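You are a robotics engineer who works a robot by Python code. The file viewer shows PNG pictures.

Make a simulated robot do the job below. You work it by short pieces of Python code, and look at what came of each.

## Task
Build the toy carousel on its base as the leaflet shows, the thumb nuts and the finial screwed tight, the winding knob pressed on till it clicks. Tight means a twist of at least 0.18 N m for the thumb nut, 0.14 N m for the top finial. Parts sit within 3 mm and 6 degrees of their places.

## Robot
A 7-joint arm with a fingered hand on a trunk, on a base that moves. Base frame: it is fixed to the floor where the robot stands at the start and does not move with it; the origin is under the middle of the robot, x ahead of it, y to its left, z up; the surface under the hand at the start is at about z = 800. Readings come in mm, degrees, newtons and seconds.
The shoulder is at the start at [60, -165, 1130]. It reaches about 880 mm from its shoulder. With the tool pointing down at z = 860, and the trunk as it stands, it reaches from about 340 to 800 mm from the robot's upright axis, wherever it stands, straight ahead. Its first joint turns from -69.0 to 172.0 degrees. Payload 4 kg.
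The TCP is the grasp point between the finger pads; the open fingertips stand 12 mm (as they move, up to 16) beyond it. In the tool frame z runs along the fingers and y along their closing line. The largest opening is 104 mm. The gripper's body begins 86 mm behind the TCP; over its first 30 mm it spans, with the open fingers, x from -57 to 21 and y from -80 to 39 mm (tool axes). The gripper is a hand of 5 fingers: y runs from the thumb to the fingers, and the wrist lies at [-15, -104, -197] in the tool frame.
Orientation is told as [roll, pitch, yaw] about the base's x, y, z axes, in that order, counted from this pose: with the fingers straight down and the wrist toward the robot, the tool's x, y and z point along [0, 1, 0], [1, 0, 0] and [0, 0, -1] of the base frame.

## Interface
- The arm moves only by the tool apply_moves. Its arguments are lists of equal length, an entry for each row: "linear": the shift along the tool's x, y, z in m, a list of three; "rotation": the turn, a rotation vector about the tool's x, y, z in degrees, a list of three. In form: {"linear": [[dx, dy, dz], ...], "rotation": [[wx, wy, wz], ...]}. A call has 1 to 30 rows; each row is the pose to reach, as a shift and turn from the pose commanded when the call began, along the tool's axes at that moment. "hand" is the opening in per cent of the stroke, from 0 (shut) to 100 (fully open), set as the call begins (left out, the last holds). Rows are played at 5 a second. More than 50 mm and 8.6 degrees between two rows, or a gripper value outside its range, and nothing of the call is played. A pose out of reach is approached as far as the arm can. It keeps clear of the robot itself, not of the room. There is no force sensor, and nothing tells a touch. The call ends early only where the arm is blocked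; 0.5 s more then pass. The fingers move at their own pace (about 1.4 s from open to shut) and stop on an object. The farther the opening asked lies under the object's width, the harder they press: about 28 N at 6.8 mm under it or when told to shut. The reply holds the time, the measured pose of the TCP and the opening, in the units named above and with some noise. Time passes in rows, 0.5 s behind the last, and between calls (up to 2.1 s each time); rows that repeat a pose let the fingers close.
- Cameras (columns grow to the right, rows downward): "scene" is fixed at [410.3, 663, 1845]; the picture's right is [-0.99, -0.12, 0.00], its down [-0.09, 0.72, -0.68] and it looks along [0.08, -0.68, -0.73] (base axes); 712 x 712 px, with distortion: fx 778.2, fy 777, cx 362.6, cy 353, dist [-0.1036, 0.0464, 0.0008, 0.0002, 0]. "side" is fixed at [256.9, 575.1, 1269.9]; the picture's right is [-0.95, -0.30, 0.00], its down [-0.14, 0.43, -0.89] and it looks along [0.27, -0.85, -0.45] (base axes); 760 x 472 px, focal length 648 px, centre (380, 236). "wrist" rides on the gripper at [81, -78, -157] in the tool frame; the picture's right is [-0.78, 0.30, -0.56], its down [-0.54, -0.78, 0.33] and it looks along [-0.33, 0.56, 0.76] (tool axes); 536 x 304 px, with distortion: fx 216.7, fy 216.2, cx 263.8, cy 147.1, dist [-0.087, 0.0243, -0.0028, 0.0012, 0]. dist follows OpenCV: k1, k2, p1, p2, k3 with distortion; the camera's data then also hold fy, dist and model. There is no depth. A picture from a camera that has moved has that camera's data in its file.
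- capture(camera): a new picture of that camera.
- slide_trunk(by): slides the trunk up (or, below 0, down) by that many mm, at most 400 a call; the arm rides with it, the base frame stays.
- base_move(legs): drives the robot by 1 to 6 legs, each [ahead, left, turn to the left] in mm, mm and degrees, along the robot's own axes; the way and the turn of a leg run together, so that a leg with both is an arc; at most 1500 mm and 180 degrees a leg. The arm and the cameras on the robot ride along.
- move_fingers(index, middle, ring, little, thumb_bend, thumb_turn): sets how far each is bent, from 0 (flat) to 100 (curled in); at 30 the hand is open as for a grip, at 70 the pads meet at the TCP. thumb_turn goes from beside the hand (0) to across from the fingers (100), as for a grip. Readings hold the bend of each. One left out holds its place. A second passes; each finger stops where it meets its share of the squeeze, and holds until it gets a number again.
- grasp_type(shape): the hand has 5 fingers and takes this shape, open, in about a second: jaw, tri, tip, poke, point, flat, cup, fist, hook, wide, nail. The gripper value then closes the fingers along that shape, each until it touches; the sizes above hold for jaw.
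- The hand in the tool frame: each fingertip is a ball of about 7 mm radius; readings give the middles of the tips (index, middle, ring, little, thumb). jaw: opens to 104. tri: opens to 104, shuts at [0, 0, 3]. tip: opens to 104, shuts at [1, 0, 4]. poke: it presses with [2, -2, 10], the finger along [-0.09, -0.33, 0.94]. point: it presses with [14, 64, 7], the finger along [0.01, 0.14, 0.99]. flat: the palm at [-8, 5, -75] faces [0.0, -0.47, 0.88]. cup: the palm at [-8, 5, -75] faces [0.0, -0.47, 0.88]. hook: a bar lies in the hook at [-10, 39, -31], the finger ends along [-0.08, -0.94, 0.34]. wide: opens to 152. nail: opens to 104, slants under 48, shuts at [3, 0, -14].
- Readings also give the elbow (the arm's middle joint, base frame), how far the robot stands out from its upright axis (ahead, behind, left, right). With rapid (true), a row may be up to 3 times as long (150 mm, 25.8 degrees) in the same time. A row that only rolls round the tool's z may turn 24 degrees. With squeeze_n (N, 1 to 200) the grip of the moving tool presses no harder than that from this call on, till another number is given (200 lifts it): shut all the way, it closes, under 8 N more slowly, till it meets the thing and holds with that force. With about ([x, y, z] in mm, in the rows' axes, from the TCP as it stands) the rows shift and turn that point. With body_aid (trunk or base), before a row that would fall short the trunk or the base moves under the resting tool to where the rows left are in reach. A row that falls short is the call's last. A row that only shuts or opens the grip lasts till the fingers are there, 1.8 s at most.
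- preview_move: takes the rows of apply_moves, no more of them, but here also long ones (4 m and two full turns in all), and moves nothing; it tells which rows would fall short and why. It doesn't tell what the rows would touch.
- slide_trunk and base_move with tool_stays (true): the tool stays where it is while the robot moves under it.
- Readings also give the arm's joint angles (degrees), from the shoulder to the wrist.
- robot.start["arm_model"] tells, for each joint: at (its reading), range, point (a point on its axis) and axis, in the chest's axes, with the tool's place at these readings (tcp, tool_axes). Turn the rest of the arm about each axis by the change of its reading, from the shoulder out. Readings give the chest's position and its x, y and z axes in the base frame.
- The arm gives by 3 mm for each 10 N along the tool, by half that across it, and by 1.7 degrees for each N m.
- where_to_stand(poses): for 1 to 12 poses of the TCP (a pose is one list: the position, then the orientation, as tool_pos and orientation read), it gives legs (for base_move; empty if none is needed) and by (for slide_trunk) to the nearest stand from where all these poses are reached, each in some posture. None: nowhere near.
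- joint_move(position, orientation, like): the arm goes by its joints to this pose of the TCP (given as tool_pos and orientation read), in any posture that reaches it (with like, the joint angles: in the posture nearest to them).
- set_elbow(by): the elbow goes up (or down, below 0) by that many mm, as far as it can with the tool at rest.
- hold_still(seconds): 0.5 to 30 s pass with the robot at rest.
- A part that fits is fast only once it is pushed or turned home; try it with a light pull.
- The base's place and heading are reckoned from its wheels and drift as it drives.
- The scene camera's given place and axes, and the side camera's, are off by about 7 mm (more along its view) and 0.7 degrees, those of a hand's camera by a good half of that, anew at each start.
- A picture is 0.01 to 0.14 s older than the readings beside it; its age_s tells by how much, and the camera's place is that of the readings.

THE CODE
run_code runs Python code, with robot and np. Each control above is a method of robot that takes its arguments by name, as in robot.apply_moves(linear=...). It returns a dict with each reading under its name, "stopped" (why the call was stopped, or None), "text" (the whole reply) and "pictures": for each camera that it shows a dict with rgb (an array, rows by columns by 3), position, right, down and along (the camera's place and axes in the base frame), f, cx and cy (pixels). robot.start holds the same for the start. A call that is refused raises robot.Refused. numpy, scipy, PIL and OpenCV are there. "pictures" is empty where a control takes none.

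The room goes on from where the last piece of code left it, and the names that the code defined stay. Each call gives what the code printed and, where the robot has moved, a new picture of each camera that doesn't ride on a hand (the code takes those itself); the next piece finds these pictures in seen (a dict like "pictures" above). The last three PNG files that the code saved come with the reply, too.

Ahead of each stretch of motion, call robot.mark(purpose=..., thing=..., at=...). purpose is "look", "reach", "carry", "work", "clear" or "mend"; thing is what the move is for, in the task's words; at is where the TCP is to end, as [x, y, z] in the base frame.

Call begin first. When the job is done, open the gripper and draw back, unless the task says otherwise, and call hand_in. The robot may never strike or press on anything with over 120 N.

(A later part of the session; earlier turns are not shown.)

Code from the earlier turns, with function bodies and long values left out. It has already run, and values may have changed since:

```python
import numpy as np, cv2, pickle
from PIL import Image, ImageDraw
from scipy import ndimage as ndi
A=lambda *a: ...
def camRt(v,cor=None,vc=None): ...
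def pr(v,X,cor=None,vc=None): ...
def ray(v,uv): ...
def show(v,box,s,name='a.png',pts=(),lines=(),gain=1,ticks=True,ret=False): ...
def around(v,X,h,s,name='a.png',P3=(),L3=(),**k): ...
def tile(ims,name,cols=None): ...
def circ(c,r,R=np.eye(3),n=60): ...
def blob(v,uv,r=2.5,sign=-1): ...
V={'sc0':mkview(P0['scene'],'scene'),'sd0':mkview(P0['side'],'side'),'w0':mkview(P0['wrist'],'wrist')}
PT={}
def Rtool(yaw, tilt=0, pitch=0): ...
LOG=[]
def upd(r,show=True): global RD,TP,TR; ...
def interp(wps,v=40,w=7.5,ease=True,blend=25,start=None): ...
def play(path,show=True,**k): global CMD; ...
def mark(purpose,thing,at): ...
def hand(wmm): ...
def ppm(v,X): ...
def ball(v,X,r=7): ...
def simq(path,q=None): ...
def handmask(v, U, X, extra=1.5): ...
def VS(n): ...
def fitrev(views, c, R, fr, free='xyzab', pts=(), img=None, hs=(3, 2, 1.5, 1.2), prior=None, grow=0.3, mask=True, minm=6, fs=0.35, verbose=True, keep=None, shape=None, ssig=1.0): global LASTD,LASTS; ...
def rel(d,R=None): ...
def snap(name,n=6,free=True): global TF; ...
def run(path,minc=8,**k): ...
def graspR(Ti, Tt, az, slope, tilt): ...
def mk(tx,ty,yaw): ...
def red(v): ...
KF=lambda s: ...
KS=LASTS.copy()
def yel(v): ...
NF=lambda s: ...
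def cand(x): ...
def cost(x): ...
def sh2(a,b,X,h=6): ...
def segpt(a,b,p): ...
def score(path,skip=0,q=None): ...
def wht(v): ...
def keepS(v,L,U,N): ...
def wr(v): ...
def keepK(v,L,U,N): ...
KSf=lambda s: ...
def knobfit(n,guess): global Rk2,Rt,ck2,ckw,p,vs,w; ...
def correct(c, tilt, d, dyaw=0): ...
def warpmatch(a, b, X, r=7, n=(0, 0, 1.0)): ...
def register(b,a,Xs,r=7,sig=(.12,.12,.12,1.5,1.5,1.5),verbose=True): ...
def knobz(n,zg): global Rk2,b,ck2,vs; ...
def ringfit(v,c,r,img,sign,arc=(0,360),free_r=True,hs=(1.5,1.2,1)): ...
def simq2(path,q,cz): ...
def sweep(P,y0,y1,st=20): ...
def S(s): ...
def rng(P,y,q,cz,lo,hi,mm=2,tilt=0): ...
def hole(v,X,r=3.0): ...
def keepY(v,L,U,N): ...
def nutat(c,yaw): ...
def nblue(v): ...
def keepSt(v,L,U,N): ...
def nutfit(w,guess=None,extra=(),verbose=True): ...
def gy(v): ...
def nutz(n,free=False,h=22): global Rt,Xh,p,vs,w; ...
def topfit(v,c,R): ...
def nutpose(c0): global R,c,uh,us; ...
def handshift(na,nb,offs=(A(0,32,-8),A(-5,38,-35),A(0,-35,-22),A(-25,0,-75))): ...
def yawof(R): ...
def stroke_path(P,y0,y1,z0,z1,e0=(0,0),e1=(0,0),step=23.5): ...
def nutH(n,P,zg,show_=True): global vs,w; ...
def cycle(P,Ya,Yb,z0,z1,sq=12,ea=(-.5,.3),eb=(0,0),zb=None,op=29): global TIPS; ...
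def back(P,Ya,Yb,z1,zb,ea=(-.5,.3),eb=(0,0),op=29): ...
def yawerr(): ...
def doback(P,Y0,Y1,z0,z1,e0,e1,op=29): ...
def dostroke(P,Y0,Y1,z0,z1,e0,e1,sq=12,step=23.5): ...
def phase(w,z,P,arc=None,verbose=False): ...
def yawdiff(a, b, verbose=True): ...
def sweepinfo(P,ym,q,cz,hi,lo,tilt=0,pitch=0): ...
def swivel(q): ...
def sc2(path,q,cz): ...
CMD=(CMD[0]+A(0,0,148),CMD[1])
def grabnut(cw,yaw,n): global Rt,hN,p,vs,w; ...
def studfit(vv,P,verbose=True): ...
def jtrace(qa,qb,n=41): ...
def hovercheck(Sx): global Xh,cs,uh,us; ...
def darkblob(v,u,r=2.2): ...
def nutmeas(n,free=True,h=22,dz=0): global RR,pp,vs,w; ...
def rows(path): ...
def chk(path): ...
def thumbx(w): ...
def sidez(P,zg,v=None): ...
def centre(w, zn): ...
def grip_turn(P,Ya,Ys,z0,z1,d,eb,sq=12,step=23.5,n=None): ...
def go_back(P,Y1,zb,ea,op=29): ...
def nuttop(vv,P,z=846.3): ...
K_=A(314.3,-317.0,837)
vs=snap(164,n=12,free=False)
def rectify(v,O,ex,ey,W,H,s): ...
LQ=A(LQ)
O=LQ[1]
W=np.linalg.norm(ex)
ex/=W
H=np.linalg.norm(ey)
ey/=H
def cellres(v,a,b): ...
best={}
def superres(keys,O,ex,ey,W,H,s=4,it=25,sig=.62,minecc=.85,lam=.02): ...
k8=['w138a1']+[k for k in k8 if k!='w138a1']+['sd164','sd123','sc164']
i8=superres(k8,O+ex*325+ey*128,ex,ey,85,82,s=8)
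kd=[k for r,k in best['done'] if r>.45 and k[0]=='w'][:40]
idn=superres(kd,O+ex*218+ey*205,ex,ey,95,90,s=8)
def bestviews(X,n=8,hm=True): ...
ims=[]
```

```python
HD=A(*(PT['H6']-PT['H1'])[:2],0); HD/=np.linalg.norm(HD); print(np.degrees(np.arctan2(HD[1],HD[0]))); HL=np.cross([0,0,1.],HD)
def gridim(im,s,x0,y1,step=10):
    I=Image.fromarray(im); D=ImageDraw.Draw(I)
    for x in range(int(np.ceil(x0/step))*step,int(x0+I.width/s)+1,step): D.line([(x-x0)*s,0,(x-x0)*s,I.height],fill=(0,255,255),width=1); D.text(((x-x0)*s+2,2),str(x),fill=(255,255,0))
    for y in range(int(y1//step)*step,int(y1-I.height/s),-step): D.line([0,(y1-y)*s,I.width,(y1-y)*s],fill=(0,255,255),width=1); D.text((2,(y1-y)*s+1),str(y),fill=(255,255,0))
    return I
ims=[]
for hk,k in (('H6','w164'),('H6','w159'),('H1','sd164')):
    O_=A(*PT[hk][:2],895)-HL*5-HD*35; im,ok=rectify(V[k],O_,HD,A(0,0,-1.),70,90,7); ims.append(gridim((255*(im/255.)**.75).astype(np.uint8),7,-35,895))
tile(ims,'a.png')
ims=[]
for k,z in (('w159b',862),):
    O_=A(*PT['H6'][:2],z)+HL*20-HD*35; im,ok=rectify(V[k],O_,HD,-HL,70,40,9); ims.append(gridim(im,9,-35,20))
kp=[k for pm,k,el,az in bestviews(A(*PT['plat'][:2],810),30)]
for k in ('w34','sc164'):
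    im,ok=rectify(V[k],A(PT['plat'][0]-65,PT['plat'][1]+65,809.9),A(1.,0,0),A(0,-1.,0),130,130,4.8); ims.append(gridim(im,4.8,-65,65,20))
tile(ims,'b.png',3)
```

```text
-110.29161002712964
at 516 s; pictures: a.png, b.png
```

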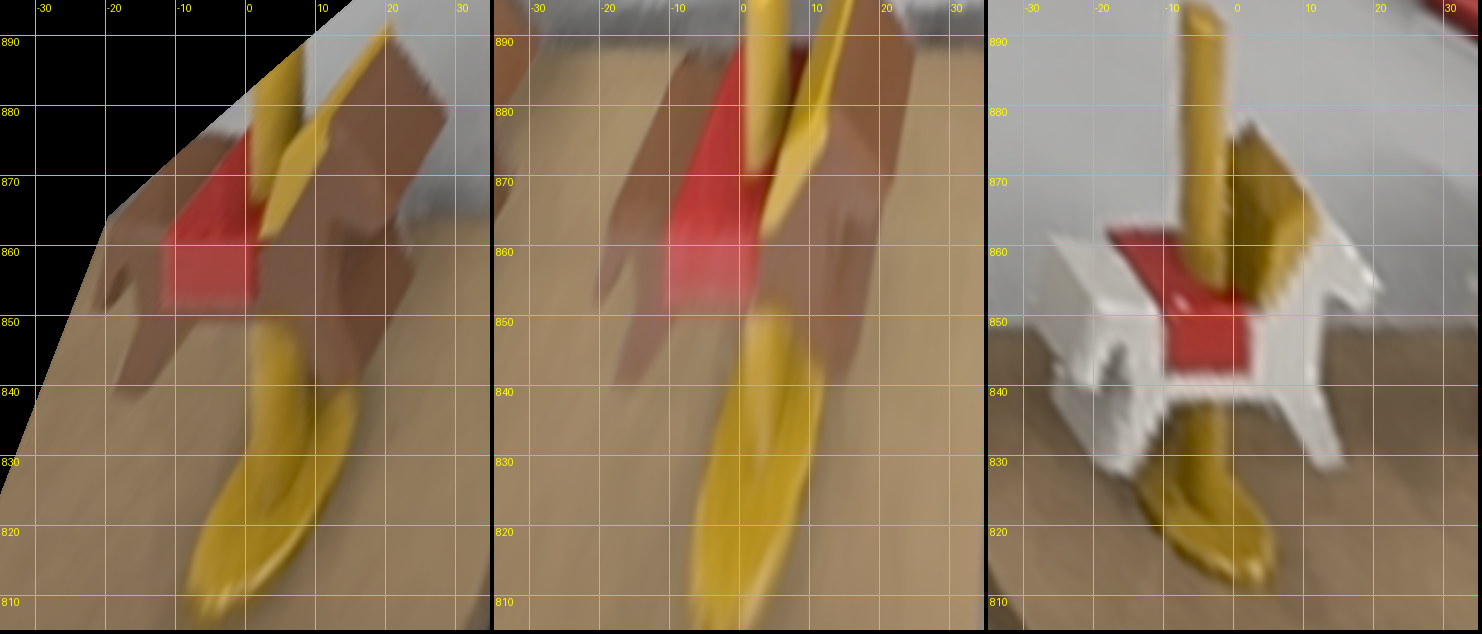

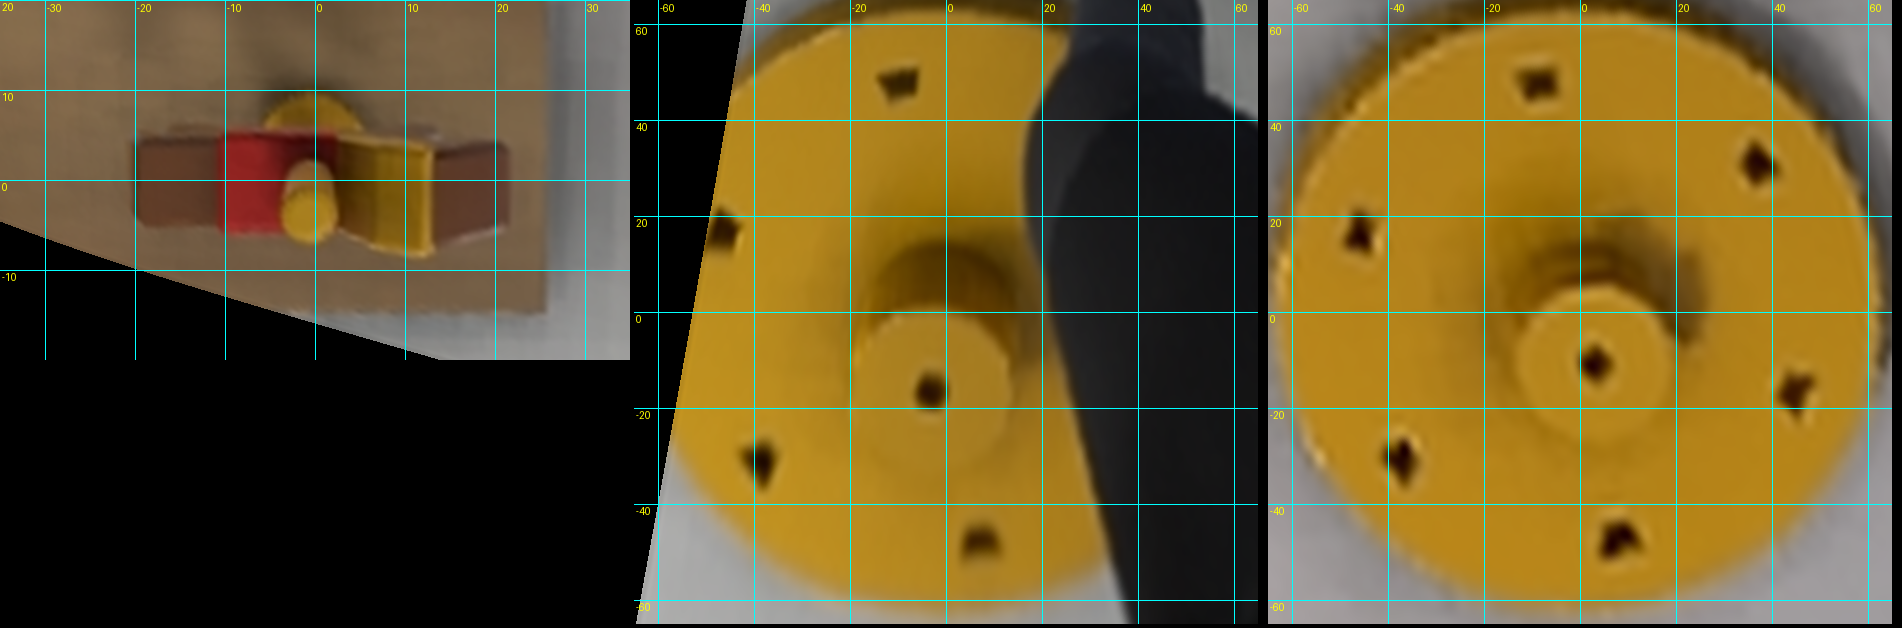

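```python
for l in LOG:
    if 25<l['t']<192 and l['shape']=='tip' and (l['t']>150 or l['t']<45): print(l['t'],l['tool_pos'],l['orientation'],l['grip_width'],l['fingertips'][0],l['fingertips'][4],np.round(l['joint angles']).astype(int))
tile([show(V[k],(120,60,420,290),2.5,ret=True,gain=1.3) for k in ('w68','w75')]+[show(V[k],(380,90,620,290),3,ret=True,gain=1.2) for k in ('sd70','sd75')],'a.png',2)
```

```text
25.5 [389.2, -353.0, 978.2] [29.8, -2.5, -24.8] 10.5 [0.7, 11.1, 4.1] [0.5, -15.7, 1.7] [  53  131 -102  132 -138   -5 -104]
27.8 [390.1, -355.4, 844.6] [29.8, -2.5, -24.8] 10.4 [0.7, 11.1, 4.1] [1.4, -16.2, 2.7] [  92  124 -142  118 -144    0 -116]
28.4 [388.4, -354.1, 840.2] [29.8, -2.6, -24.8] 10.5 [0.7, 11.1, 4.1] [1.4, -16.2, 2.7] [  93  124 -144  117 -144   -1 -116]
31.5 [394.6, -388.5, 918.3] [29.8, -2.5, -24.8] 45.0 [-0.3, 30.0, 3.9] [-0.1, -31.3, 2.4] [  62  122 -113  121 -140   -8 -106]
32.8 [430.8, -397.0, 1029.3] [29.7, -2.4, -24.8] 62.1 [-0.1, 38.5, 4.3] [0.4, -39.2, 2.9] [  32  132  -80  125 -138  -14  -89]
37.6 [701.4, -111.7, 939.5] [-15.0, -0.1, -10.2] 62.1 [-0.1, 38.5, 4.3] [0.4, -39.2, 2.9] [  90   39 -110  105   44  -79   83]
39.3 [701.8, -110.1, 842.1] [-28.0, -0.1, -9.9] 62.1 [-0.1, 38.5, 4.3] [0.4, -39.2, 2.9] [  80   27 -116   92   37  -82   84]
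40.6 [706.2, -112.9, 820.9] [-28.0, -0.1, -10.0] 62.1 [-0.1, 38.5, 4.3] [0.4, -39.2, 2.9] [  78   25 -118   87   36  -80   85]
44.2 [692.7, -60.5, 840.5] [-27.7, -0.1, 98.2] 58.9 [0.8, 37.0, 4.0] [0.5, -37.3, 2.3] [  94   38 -138   90    3   13   37]
167.0 [252.7, -597.7, 864.2] [30.5, -3.8, -72.7] 102.8 [-0.4, 57.0, 3.0] [-0.2, -58.9, 2.9] [  90  140 -133   99  137    3  -12]
170.9 [274.8, -638.5, 853.3] [-60.1, -0.2, -6.2] 47.6 [-0.1, 31.6, 3.0] [0.5, -31.5, 3.4] [  46  103 -128  104  142   65  -82]
172.7 [274.2, -640.5, 835.7] [-60.0, 0.0, -6.4] 47.3 [-0.1, 31.6, 3.0] [0.5, -31.5, 3.4] [  42   98 -127  100  143   67  -78]
173.4 [274.2, -640.4, 835.3] [-60.1, 0.3, -6.4] 47.3 [-0.1, 31.6, 3.0] [0.5, -31.5, 3.4] [  42   98 -127  100  144   66  -79]
174.9 [273.1, -640.6, 834.6] [-60.1, 0.3, -6.4] 29.7 [-0.5, 22.1, 3.7] [-0.7, -21.3, 2.7] [  42   98 -127  100  144   66  -79]
175.8 [272.0, -641.9, 841.5] [-60.1, 0.4, -6.4] 26.1 [0.8, 22.1, 5.1] [0.9, -22.7, 3.3] [  42  100 -126  101  143   66  -80]
177.2 [276.1, -641.5, 877.3] [-60.0, 0.4, -6.3] 27.9 [1.5, 22.5, 3.8] [0.3, -21.2, 2.8] [  42  107 -121  107  143   62  -84]
180.8 [387.4, -352.0, 999.0] [-60.7, 0.2, 83.1] 28.3 [0.5, 21.9, 3.8] [1.1, -21.3, 3.2] [ 20 125 -95 126  48  54 -61]
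182.6 [386.3, -350.4, 875.4] [-60.9, 1.2, 88.4] 28.3 [0.5, 21.9, 3.8] [0.5, -21.0, 3.1] [  21  103 -102  109   49   55  -71]
183.9 [385.7, -351.8, 859.0] [-61.1, -0.6, 87.0] 28.3 [0.5, 21.9, 3.8] [0.5, -21.0, 3.1] [  20  100 -103  106   51   57  -72]
185.0 [386.9, -351.1, 850.8] [-61.1, -0.6, 87.0] 28.3 [0.5, 21.9, 3.8] [0.5, -21.0, 3.1] [  20   98 -103  105   51   57  -73]
186.1 [386.4, -350.9, 841.6] [-61.3, -0.6, 86.9] 28.7 [0.2, 21.6, 4.2] [0.5, -21.0, 3.1] [  20   97 -104  104   52   58  -73]
186.6 [386.1, -351.0, 840.4] [-61.3, -0.6, 87.0] 27.4 [1.1, 18.4, 3.0] [-0.8, -19.6, 2.4] [  20   96 -104  104   52   58  -73]
188.4 [385.6, -350.8, 840.2] [-61.1, -0.5, 87.0] 48.2 [0.0, 31.6, 3.5] [-2.4, -31.0, 3.4] [  20   96 -104  104   52   58  -73]
189.9 [352.9, -353.7, 871.2] [-61.1, -0.5, 87.0] 51.8 [0.1, 33.3, 4.0] [-0.4, -33.1, 3.8] [  18  102 -106  108   50   61  -75]
at 516 s; pictures: a.png
```

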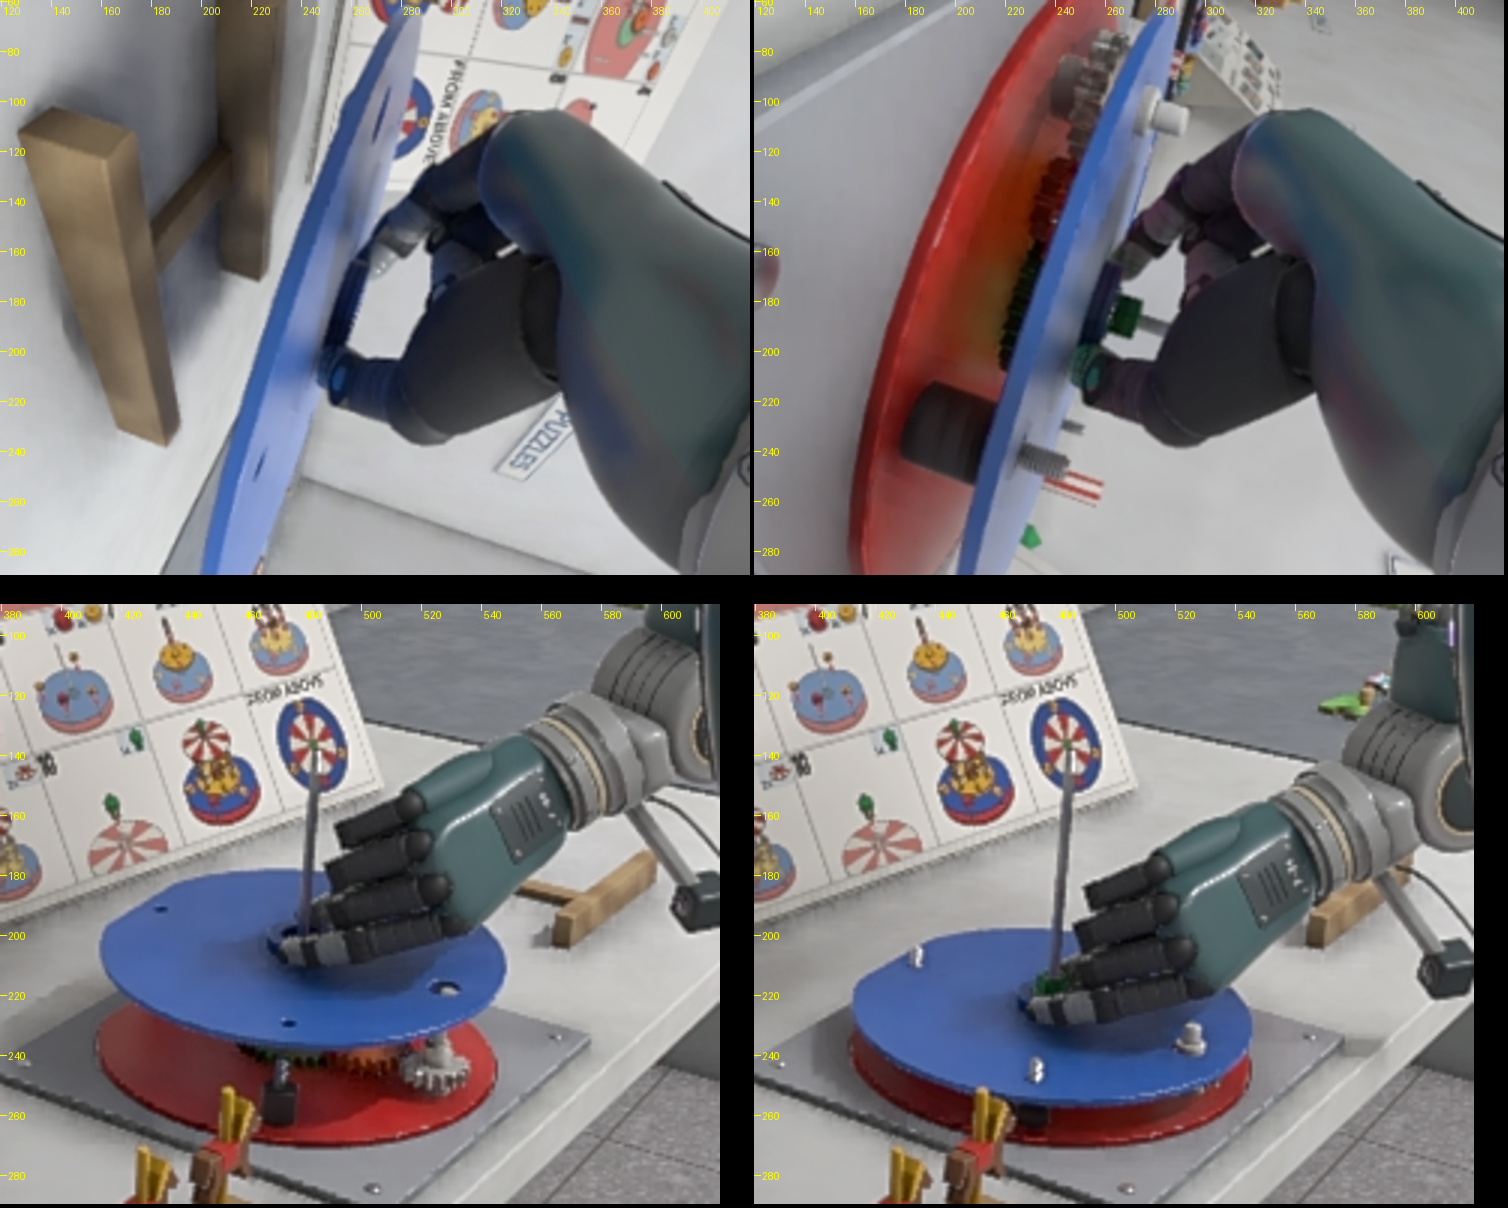

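```python
Ti=A(0,22,3.8); Tt=A(.3,-21.5,3.0); TM=(Ti+Tt)/2
PLF=lambda s:[(s[0],0,s[0],s[1]),(s[2],s[1],s[2],s[3])]
def ylw(v): a=v['rgb'].astype(float); return .5*(a[...,0]+a[...,1])-a[...,2]
vv=VS(143)[:2]+[V['w34'],V['w9']]
cP,RP=fitrev(vv,A(*PT['plat'][:2],803),np.eye(3),PLF,free='xyz',img=ylw,mask=('wrist',),shape=[62,7,16,19.3],ssig=1.5); print(LASTS)
AXn=A(388.3,-349.9); cP=A(677.3,-244.1,803)
def pinch(X,psi,tilt): R=graspR(Ti,Tt,psi,0,tilt); return (A(X)-R@TM,R)
q0=A(RD['joint angles']); cz=RD['chest position'][2]; st0=(A(*CMD[0][:2],888),CMD[1]); q0=simq([st0])[-1][0]
for psi in (35,50,65):
    Hh=cP+A(0,0,15)
    p1=interp([(A(380,-245,930),Rtool(-5,-5)),pinch(Hh+A(-110,0,120),psi-10,-42),pinch(Hh+A(0,0,55),psi,-55),pinch(Hh,psi,-55)],start=st0,v=45,w=8)
    q1,s=sc2(p1,q0,cz); print(psi,s)
    for p2y in (60,90,115):
        p2=interp([pinch(Hh+A(-10,0,70),psi,-55),pinch(A(520,-300,1010),(psi+p2y)/2,-55),pinch(A(*AXn,1010),p2y,-55)],start=p1[-1],v=45,w=8); q2,s=sc2(p2,q1,cz); print('   ',p2y,s)
        p3=[pinch(A(*AXn,z),p2y,-55) for z in (980,940,900,865)]; q3,s=sc2(p3,q2,cz); print('      ',s['M'],s['q'],s['fa'])
```

```text
fit c [ 677.21 -243.98  801.13] axis [0. 0.] g [-0.18 -0.06  0.29 -0.15] sd [0.13 0.12 0.21] n [161, 160, 87, 147] med [0.07, 0.19, 0.15, 0.05] shape [62.34  8.9  16.   19.3 ]
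[62.34  8.9  16.   19.3 ]
35 {'e': 0.0, 'M': [3, 49, 113, 12, 114, 58, 119], 'dq': 11, 'fa': 136, 'n': 14, 'q': [5, 26, -31, 72, -50, -28, 25], 'sw': -48, 'leaf': 170, 'axle': 20, 'horse': 72}
    60 {'e': 0.0, 'M': [0, 48, 111, 18, 94, 77, 128], 'dq': 54, 'fa': 136, 'n': 11, 'q': [-65, 25, 36, 121, -66, 27, 33], 'sw': -90, 'leaf': 173, 'axle': 24, 'horse': 67}
       [5, 39, 114, 27, 98, 78, 143] [-46, 16, 27, 95, -63, 37, 10] 191
    90 {'e': 0.0, 'M': [2, 52, 108, 24, 109, 60, 137], 'dq': 22, 'fa': 136, 'n': 11, 'q': [-64, 40, 39, 106, -49, 55, 12], 'sw': -95, 'leaf': 173, 'axle': 24, 'horse': 68}
       [6, 59, 113, 42, 113, 56, 164] [-43, 36, 19, 81, -51, 59, -5] 191
    115 {'e': 0.0, 'M': [5, 52, 114, 30, 119, 41, 146], 'dq': 19, 'fa': 129, 'n': 13, 'q': [-61, 56, 33, 94, -42, 74, -2], 'sw': -102, 'leaf': 173, 'axle': 24, 'horse': 68}
       [10, 75, 121, 55, 117, 39, 155] [-31, 52, 2, 66, -47, 76, -17] 190
50 {'e': 0.0, 'M': [3, 50, 115, 12, 122, 67, 119], 'dq': 11, 'fa': 106, 'n': 15, 'q': [1, 27, -22, 72, -42, -7, 7], 'sw': -49, 'leaf': 165, 'axle': 21, 'horse': 64}
    60 {'e': 0.0, 'M': [2, 47, 111, 20, 51, 87, 26], 'dq': 143, 'fa': 106, 'n': 11, 'q': [-64, 24, 36, 121, 113, -28, -146], 'sw': -89, 'leaf': 167, 'axle': 24, 'horse': 75}
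       [6, 38, 114, 27, 48, 77, 3] [-45, 15, 28, 95, 116, -38, -169] 191
    90 {'e': 0.0, 'M': [1, 55, 108, 27, 113, 60, 151], 'dq': 20, 'fa': 106, 'n': 11, 'q': [-65, 41, 39, 106, -48, 55, 11], 'sw': -96, 'leaf': 167, 'axle': 24, 'horse': 78}
       [5, 60, 113, 42, 114, 56, 164] [-43, 37, 19, 81, -50, 59, -5] 191
    115 {'e': 0.0, 'M': [1, 55, 114, 33, 126, 44, 159], 'dq': 16, 'fa': 106, 'n': 12, 'q': [-65, 59, 33, 94, -38, 71, -5], 'sw': -107, 'leaf': 167, 'axle': 24, 'horse': 80}
       [7, 77, 122, 55, 122, 41, 153] [-31, 54, -2, 66, -42, 74, -19] 190
65 {'e': 0.0, 'M': [3, 59, 110, 12, 141, 68, 119], 'dq': 11, 'fa': 69, 'n': 17, 'q': [5, 36, -31, 68, -23, 8, -8], 'sw': -66, 'leaf': 161, 'axle': 20, 'horse': 88}
    60 {'e': 0.0, 'M': [0, 47, 111, 22, 93, 87, 133], 'dq': 36, 'fa': 73, 'n': 11, 'q': [-64, 24, 36, 121, -68, 28, 35], 'sw': -89, 'leaf': 163, 'axle': 24, 'horse': 104}
       [6, 38, 113, 27, 97, 77, 142] [-45, 15, 28, 95, -64, 38, 11] 191
    90 {'e': 0.0, 'M': [1, 62, 109, 31, 115, 61, 153], 'dq': 18, 'fa': 73, 'n': 11, 'q': [-65, 41, 38, 106, -46, 54, 10], 'sw': -97, 'leaf': 163, 'axle': 24, 'horse': 106}
       [5, 61, 114, 42, 115, 57, 165] [-43, 38, 18, 81, -49, 58, -6] 191
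    115 {'e': 0.0, 'M': [4, 62, 111, 38, 123, 42, 165], 'dq': 22, 'fa': 73, 'n': 11, 'q': [-62, 58, 33, 94, -41, 73, -3], 'sw': -104, 'leaf': 163, 'axle': 1, 'horse': 106}
       [9, 76, 121, 55, 119, 40, 154] [-31, 53, 0, 66, -45, 75, -18] 190
at 516 s; pictures: none, as the robot has not moved
```

```python
Xx=A(*AXn,850); ims=[]
for k in ('w164','w161','w160b','w159b','w159','w143','w120b'):
    v=V[k]; u=pr(v,Xx); print(k,u,round(ppm(v,Xx),2))
    im,ok=rectify(v,Xx+A(-16,16,0),A(1.,0,0),A(0,-1.,0),32,32,12); ims.append(gridim((255*(im/255.)**.7).astype(np.uint8),12,-16,16,10))
tile(ims,'a.png',4)
```

```text
w164 [289.01 122.18] 0.9
w161 [276.22 131.83] 0.84
w160b [294.44 119.15] 0.9
w159b [318.84 151.28] 0.88
w159 [331.76 206.41] 0.95
w143 [297.61 250.33] 0.96
w120b [164.22 155.42] 1.45
at 516 s; pictures: a.png
```

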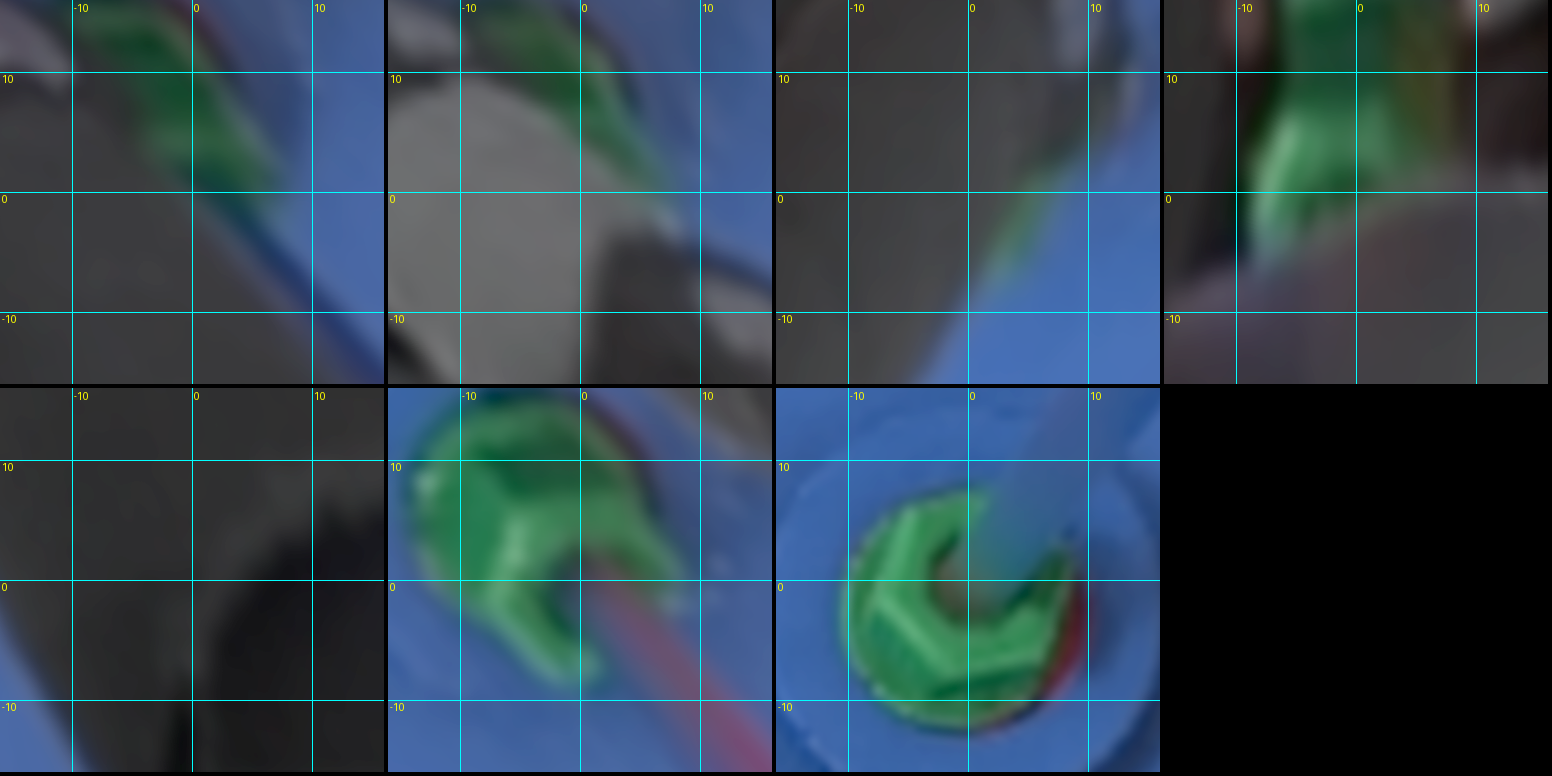

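```python
mark('clear','winding knob',A(335,-272,912))
path=[rel((0,0,1.5)),rel((0,0,4)),rel((0,0,14))]+interp([(A(320,-305,890),Rtool(-20)),(A(338,-270,915),Rtool(-12))],start=rel((0,0,14)),v=30)
print(S(score(path)))
run(path,hand=hand(44))
r=robot.grasp_type(shape='tip'); upd(r)
vs=snap(165,n=16); w=vs[2]
im,ok=rectify(w,Xx+A(-16,16,0),A(1.,0,0),A(0,-1.,0),32,32,14)
tile([gridim((255*(im/255.)**.7).astype(np.uint8),14,-16,16,10),show(w,(120,40,380,304),1.8,ret=True,gain=1.3),around(vs[0],Xx,16,14,ret=True,gain=1.3)],'a.png',3)
ck,Rk=fitrev(vs,K_,np.eye(3),KF(KS),free='xyz',img=red,mask=False,keep=keepK,hs=(4,3,2,1.2))
```

```text
{'e': 0.02, 'm': 1.0, 'M': [1, 63, 139, 16, 149, 78, 101], 'ax': 25, 'horse': 122, 'leaf': 281, 'dq': 5, 'fa': 203, 'n': 7, 'q': [-65, 49, 6, 128, -11, -37, 68], 'ez': 1287}
end q [-65  49   6 128 -11 -37  68] min margins [  1  63 139  16 149  78 101] elbow-axle 505 elbow end [  -8.39 -381.76 1287.22] err 0.0 {'leaf': 281, 'axle': 25, 'horse': 122}
t 518.2 pos [ 337.1 -269.9  915. ] ori [  0.2  -0.2 -12. ] err [-0.9  0.1  0. ] [ 0.15 -0.24  0.  ] w 44.0 cz 1398.9 q [-66  48   7 130 -12 -37  68] 
t 519.1 pos [ 337.  -270.1  914.7] ori [  0.2  -0.2 -12. ] err [-1.  -0.1 -0.3] [ 0.15 -0.24  0.  ] w 99.7 cz 1398.9 q [-66  48   7 130 -12 -37  68] 
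fit c [ 314.45 -316.72  837.21] axis [0. 0.] g [0.08 0.01 0.12] sd [0.13 0.42 0.32] n [83, 57, 21] med [0.18, 0.05, 0.15]
at 519 s; pictures: scene, side, a.png
```

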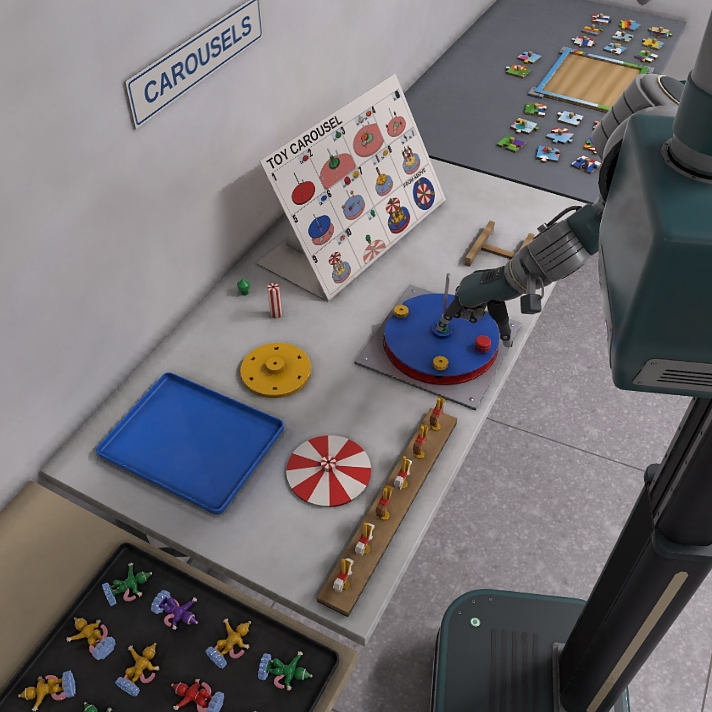

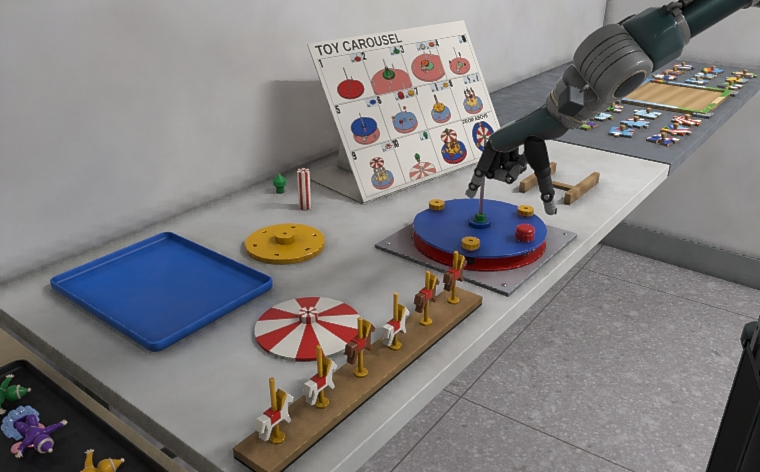

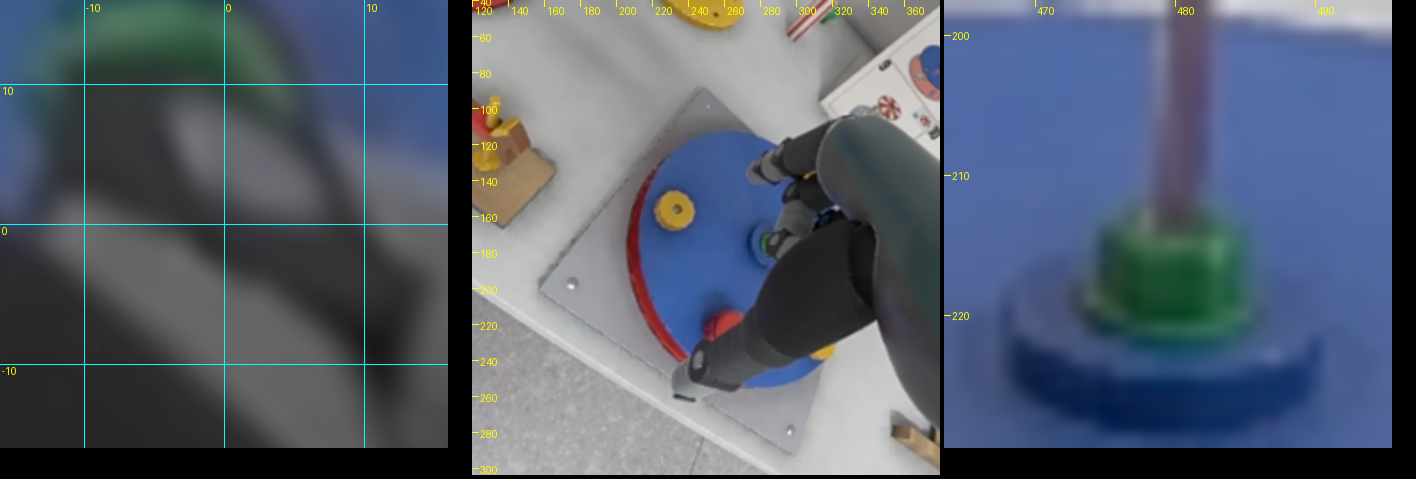

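```python
psi=42; TL=-55; Hh=A(677.3,-244.1,818.0)
path=interp([(A(420,-235,940),Rtool(2,-12)),pinch(Hh+A(-100,0,110),psi-8,-44),pinch(Hh+A(0,0,48),psi,TL),pinch(Hh+A(0,0,26),psi,TL)],v=45,w=8)
print(S(score(path)))
mark('reach','platform',pinch(Hh,psi,TL)[0])
run(path,hand=hand(50))
vs=snap(166,n=16); w=vs[2]; p,Rt=w['T']; print(p-CMD[0],RD['fingertips'])
PL=PLF([62.3,7,16,19.3])
L=[circ(A(*Hh[:2],z),r) for z,r in ((803,62.3),(810,62.3),(810,16),(822.3,16))]
tile([around(vs[0],Hh,70,3.6,ret=True,gain=1.2,L3=L),around(vs[1],Hh,70,3.6,ret=True,gain=1.2,L3=L),show(w,(160,90,330,290),2.6,ret=True,gain=1.3,lines=[pr(w,l) for l in L])],'a.png',3)
```

```text
{'e': 0.02, 'm': 4.4, 'M': [4, 58, 109, 12, 121, 58, 106], 'ax': 30, 'horse': 61, 'leaf': 171, 'dq': 13, 'fa': 118, 'n': 13, 'q': [5, 35, -36, 80, -43, -26, 22], 'ez': 1279}
end q [  5  35 -36  80 -43 -26  22] min margins [  4  58 109  12 121  58 106] elbow-axle 218 elbow end [ 229.04 -310.83 1115.39] err 0.0 {'leaf': 171, 'axle': 30, 'horse': 61}
t 522.8 pos [ 677.4 -242.7  847.8] ori [-55.   -0.3  42.9] err [ 2.13 -0.39  1.73] [ 0.02 -0.01 -0.19] w 49.5 cz 1399.6 q [  5  35 -36  81 -42 -26  21] 
[0.88 0.11 1.08] [[0.9, 31.7, 3.9], [-8.6, -3.7, -47.2], [-25.5, -7.5, -54.5], [-37.3, -8.4, -62.6], [-0.3, -32.7, 3.2]]
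at 523 s; pictures: scene, side, a.png
```

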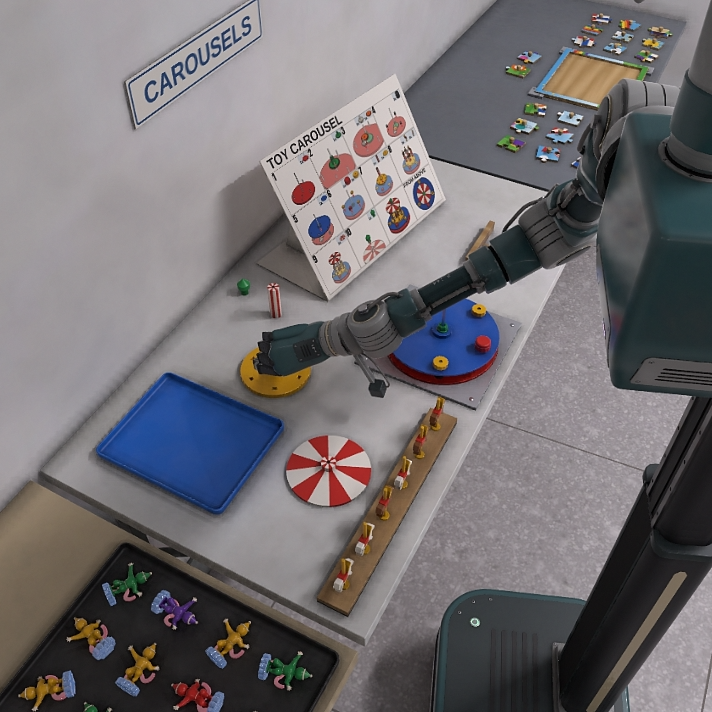

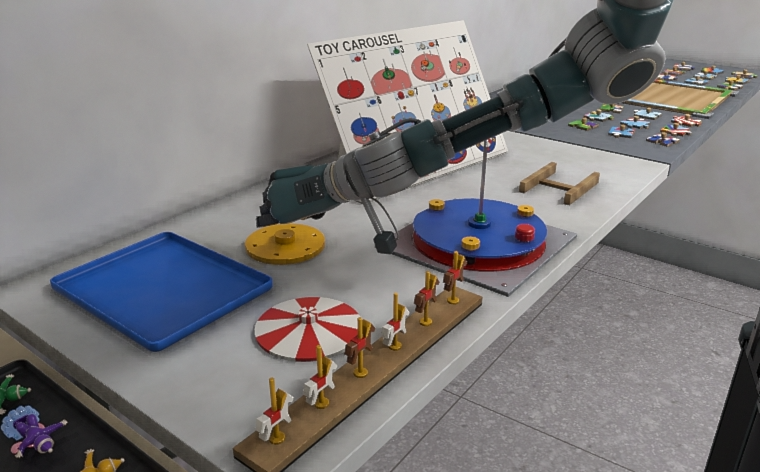

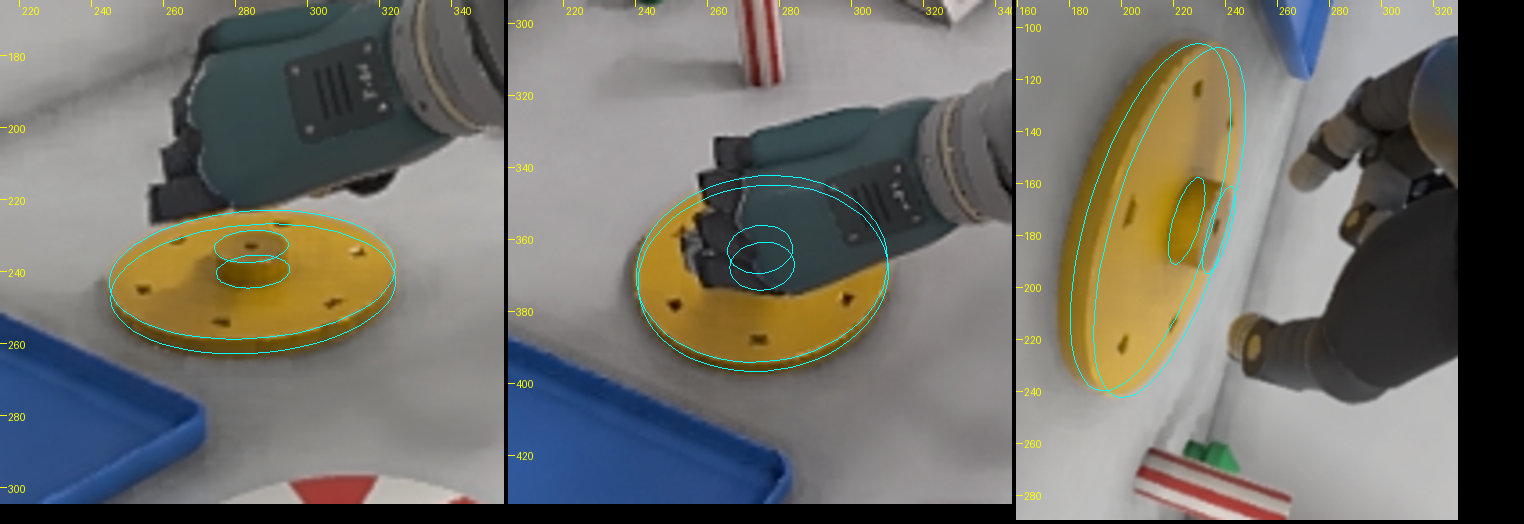

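```python
def keepP(v,L,U,N):
    Ui=U-2*N; Uo=U+2.5*N; y=ylw(v)
    return (ndi.map_coordinates(y,[Ui[:,1],Ui[:,0]],order=1)>35)&(ndi.map_coordinates(y,[Uo[:,1],Uo[:,0]],order=1)<25)
holesL=[A(48*np.cos(a),48*np.sin(a),0) for a in np.radians(40.2+60*np.arange(6))]
us=[]
for h_ in holesL:
    u=pr(w,A(*Hh[:2],808.3)+h_); u2=blob(w,blob(w,u,5),4); us.append((h_,u2)); print(u,u2)
uc=blob(w,blob(w,pr(w,A(*Hh[:2],820.5)),4),3); print(uc)
pts=[(w,(lambda s,h_=h_:h_+A(0,0,s[1])),u,.4) for (h_,u) in us[1:4]]
c1,R1=fitrev([w],A(*Hh[:2],800),np.eye(3),PLF,free='xyz',img=ylw,mask=False,keep=keepP,shape=[62.3,8.5,16,20.8],ssig=A(.1,1,.5,1),hs=(4,3,2,1.2),pts=pts); s1=LASTS.copy()
L=[circ(c1+A(0,0,z),r) for z,r in ((0,s1[0]),(s1[1],s1[0]),(s1[1],s1[2]),(s1[3],s1[2]))]
tile([show(w,(170,100,290,250),5,ret=True,gain=1.3,lines=[pr(w,l) for l in L]),show(w,(170,100,290,250),5,ret=True,gain=1.3)],'a.png')
```

```text
[241.81 136.57] [241.55 136.86]
[228.97 125.18] [229.5  123.87]
[203.41 171.71] [203.27 171.88]
[200.97 222.23] [200.6  222.33]
[220.04 213.64] [219.89 214.05]
[236.73 175.22] [236.44 176.6 ]
[236.44 176.57]
fit c [ 676.04 -243.1   799.72] axis [0. 0.] g [-0.02] sd [0.49 0.24 0.21] n [278] med [0.03] shape [62.25  9.07 16.02 21.1 ]
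at 523 s; pictures: a.png
```

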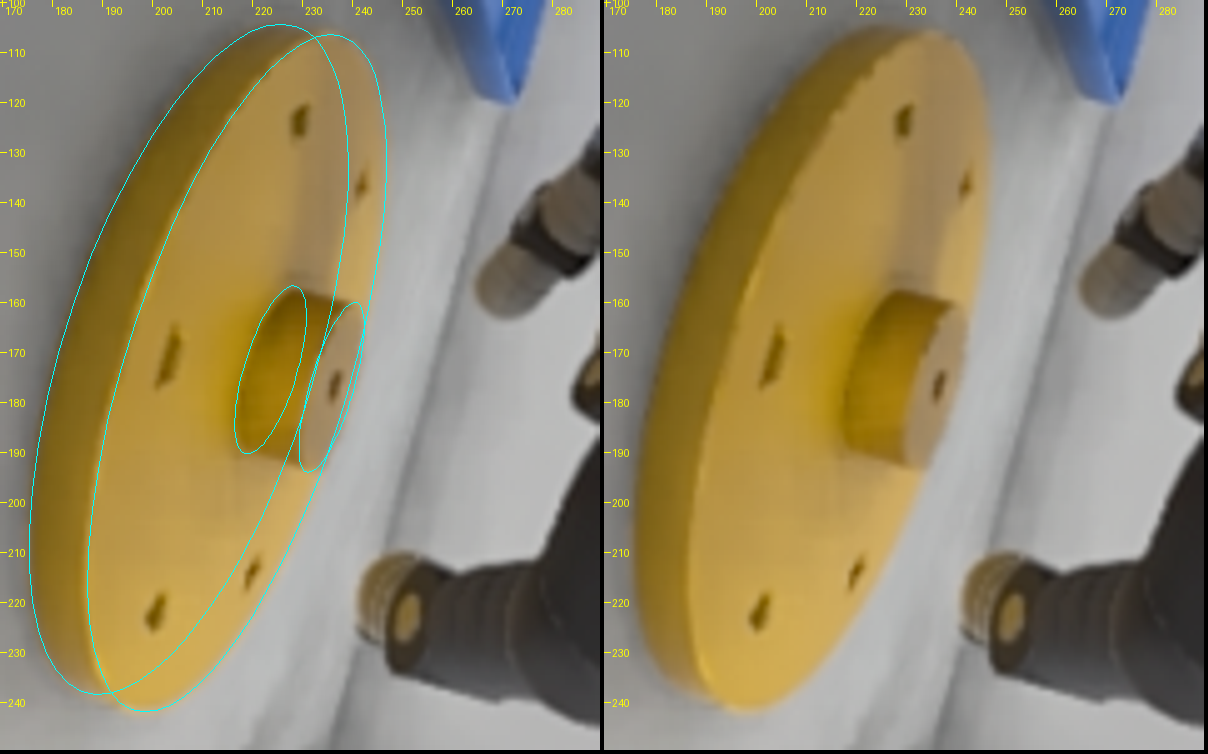

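```python
PLs=[62.25,9.05,16,21.1]; PL=PLF(PLs)
def platfit(w,c0,R0_=np.eye(3),free='xyz',yaw=40.2,extra=(),prior=None,verbose=True,hs=(4,3,2,1.2)):
    pts=[]
    for a in np.radians(yaw+60*np.arange(6)):
        h_=A(48*np.cos(a),48*np.sin(a),PLs[1]); X=c0+R0_@h_; u=pr(w,X)
        if handmask(w,u[None],X[None])[0]: continue
        u2=blob(w,blob(w,u,5),4); pts.append((w,h_,u2,.8))
    return fitrev([w]+list(extra),c0,R0_,PL,free=free,img=ylw,mask=False,keep=keepP,hs=hs,prior=prior,verbose=verbose)
e=p-CMD[0]; Tg=pinch(c1+A(0,0,9.05+8.2)-e,psi,TL)
path=interp([(Tg[0]+A(0,0,7),Tg[1]),Tg],v=12); chk(path); play(path)
vs=snap(167,n=16); w=vs[2]; p,Rt=w['T']; print(p-CMD[0],RD['fingertips'])
c2,R2=platfit(w,c1); print('pinch rel',p+Rt@TM-c2,'balls',[p+Rt@A(RD['fingertips'][i])-c2 for i in (0,4)])
L=[circ(c2+A(0,0,z),r) for z,r in ((0,62.25),(9.05,62.25),(9.05,16),(21.1,16))]
tile([show(w,(190,100,320,260),4.5,ret=True,gain=1.3,lines=[pr(w,l) for l in L]+[ball(w,p+Rt@A(RD['fingertips'][i])) and 0 or pr(w,ball(w,p+Rt@A(RD['fingertips'][i]))) for i in ()]),around(vs[0],Hh,70,5,ret=True,gain=1.2)],'a.png')
```

```text
t 523.9 pos [ 673.2 -242.2  820. ] ori [-55.1  -0.3  43. ] err [ 0.07 -0.78  2.04] [-0.06 -0.08 -0.09] w 49.5 cz 1399.7 q [  4  30 -32  74 -52 -22  26] 
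[0.22 0.1  0.76] [[0.9, 31.7, 3.9], [-8.6, -3.7, -47.2], [-25.5, -7.5, -54.5], [-37.3, -8.4, -62.6], [-1.1, -33.2, 3.6]]
fit c [ 676.86 -243.4   800.63] axis [0. 0.] g [0.05] sd [0.77 0.48 0.2 ] n [241] med [0.07] 
pinch rel [-1.48  0.28 16.02] balls [array([21.49, 21.77, 15.3 ]), array([-25.33, -23.2 ,  16.74])]
at 524 s; pictures: scene, side, a.png
```

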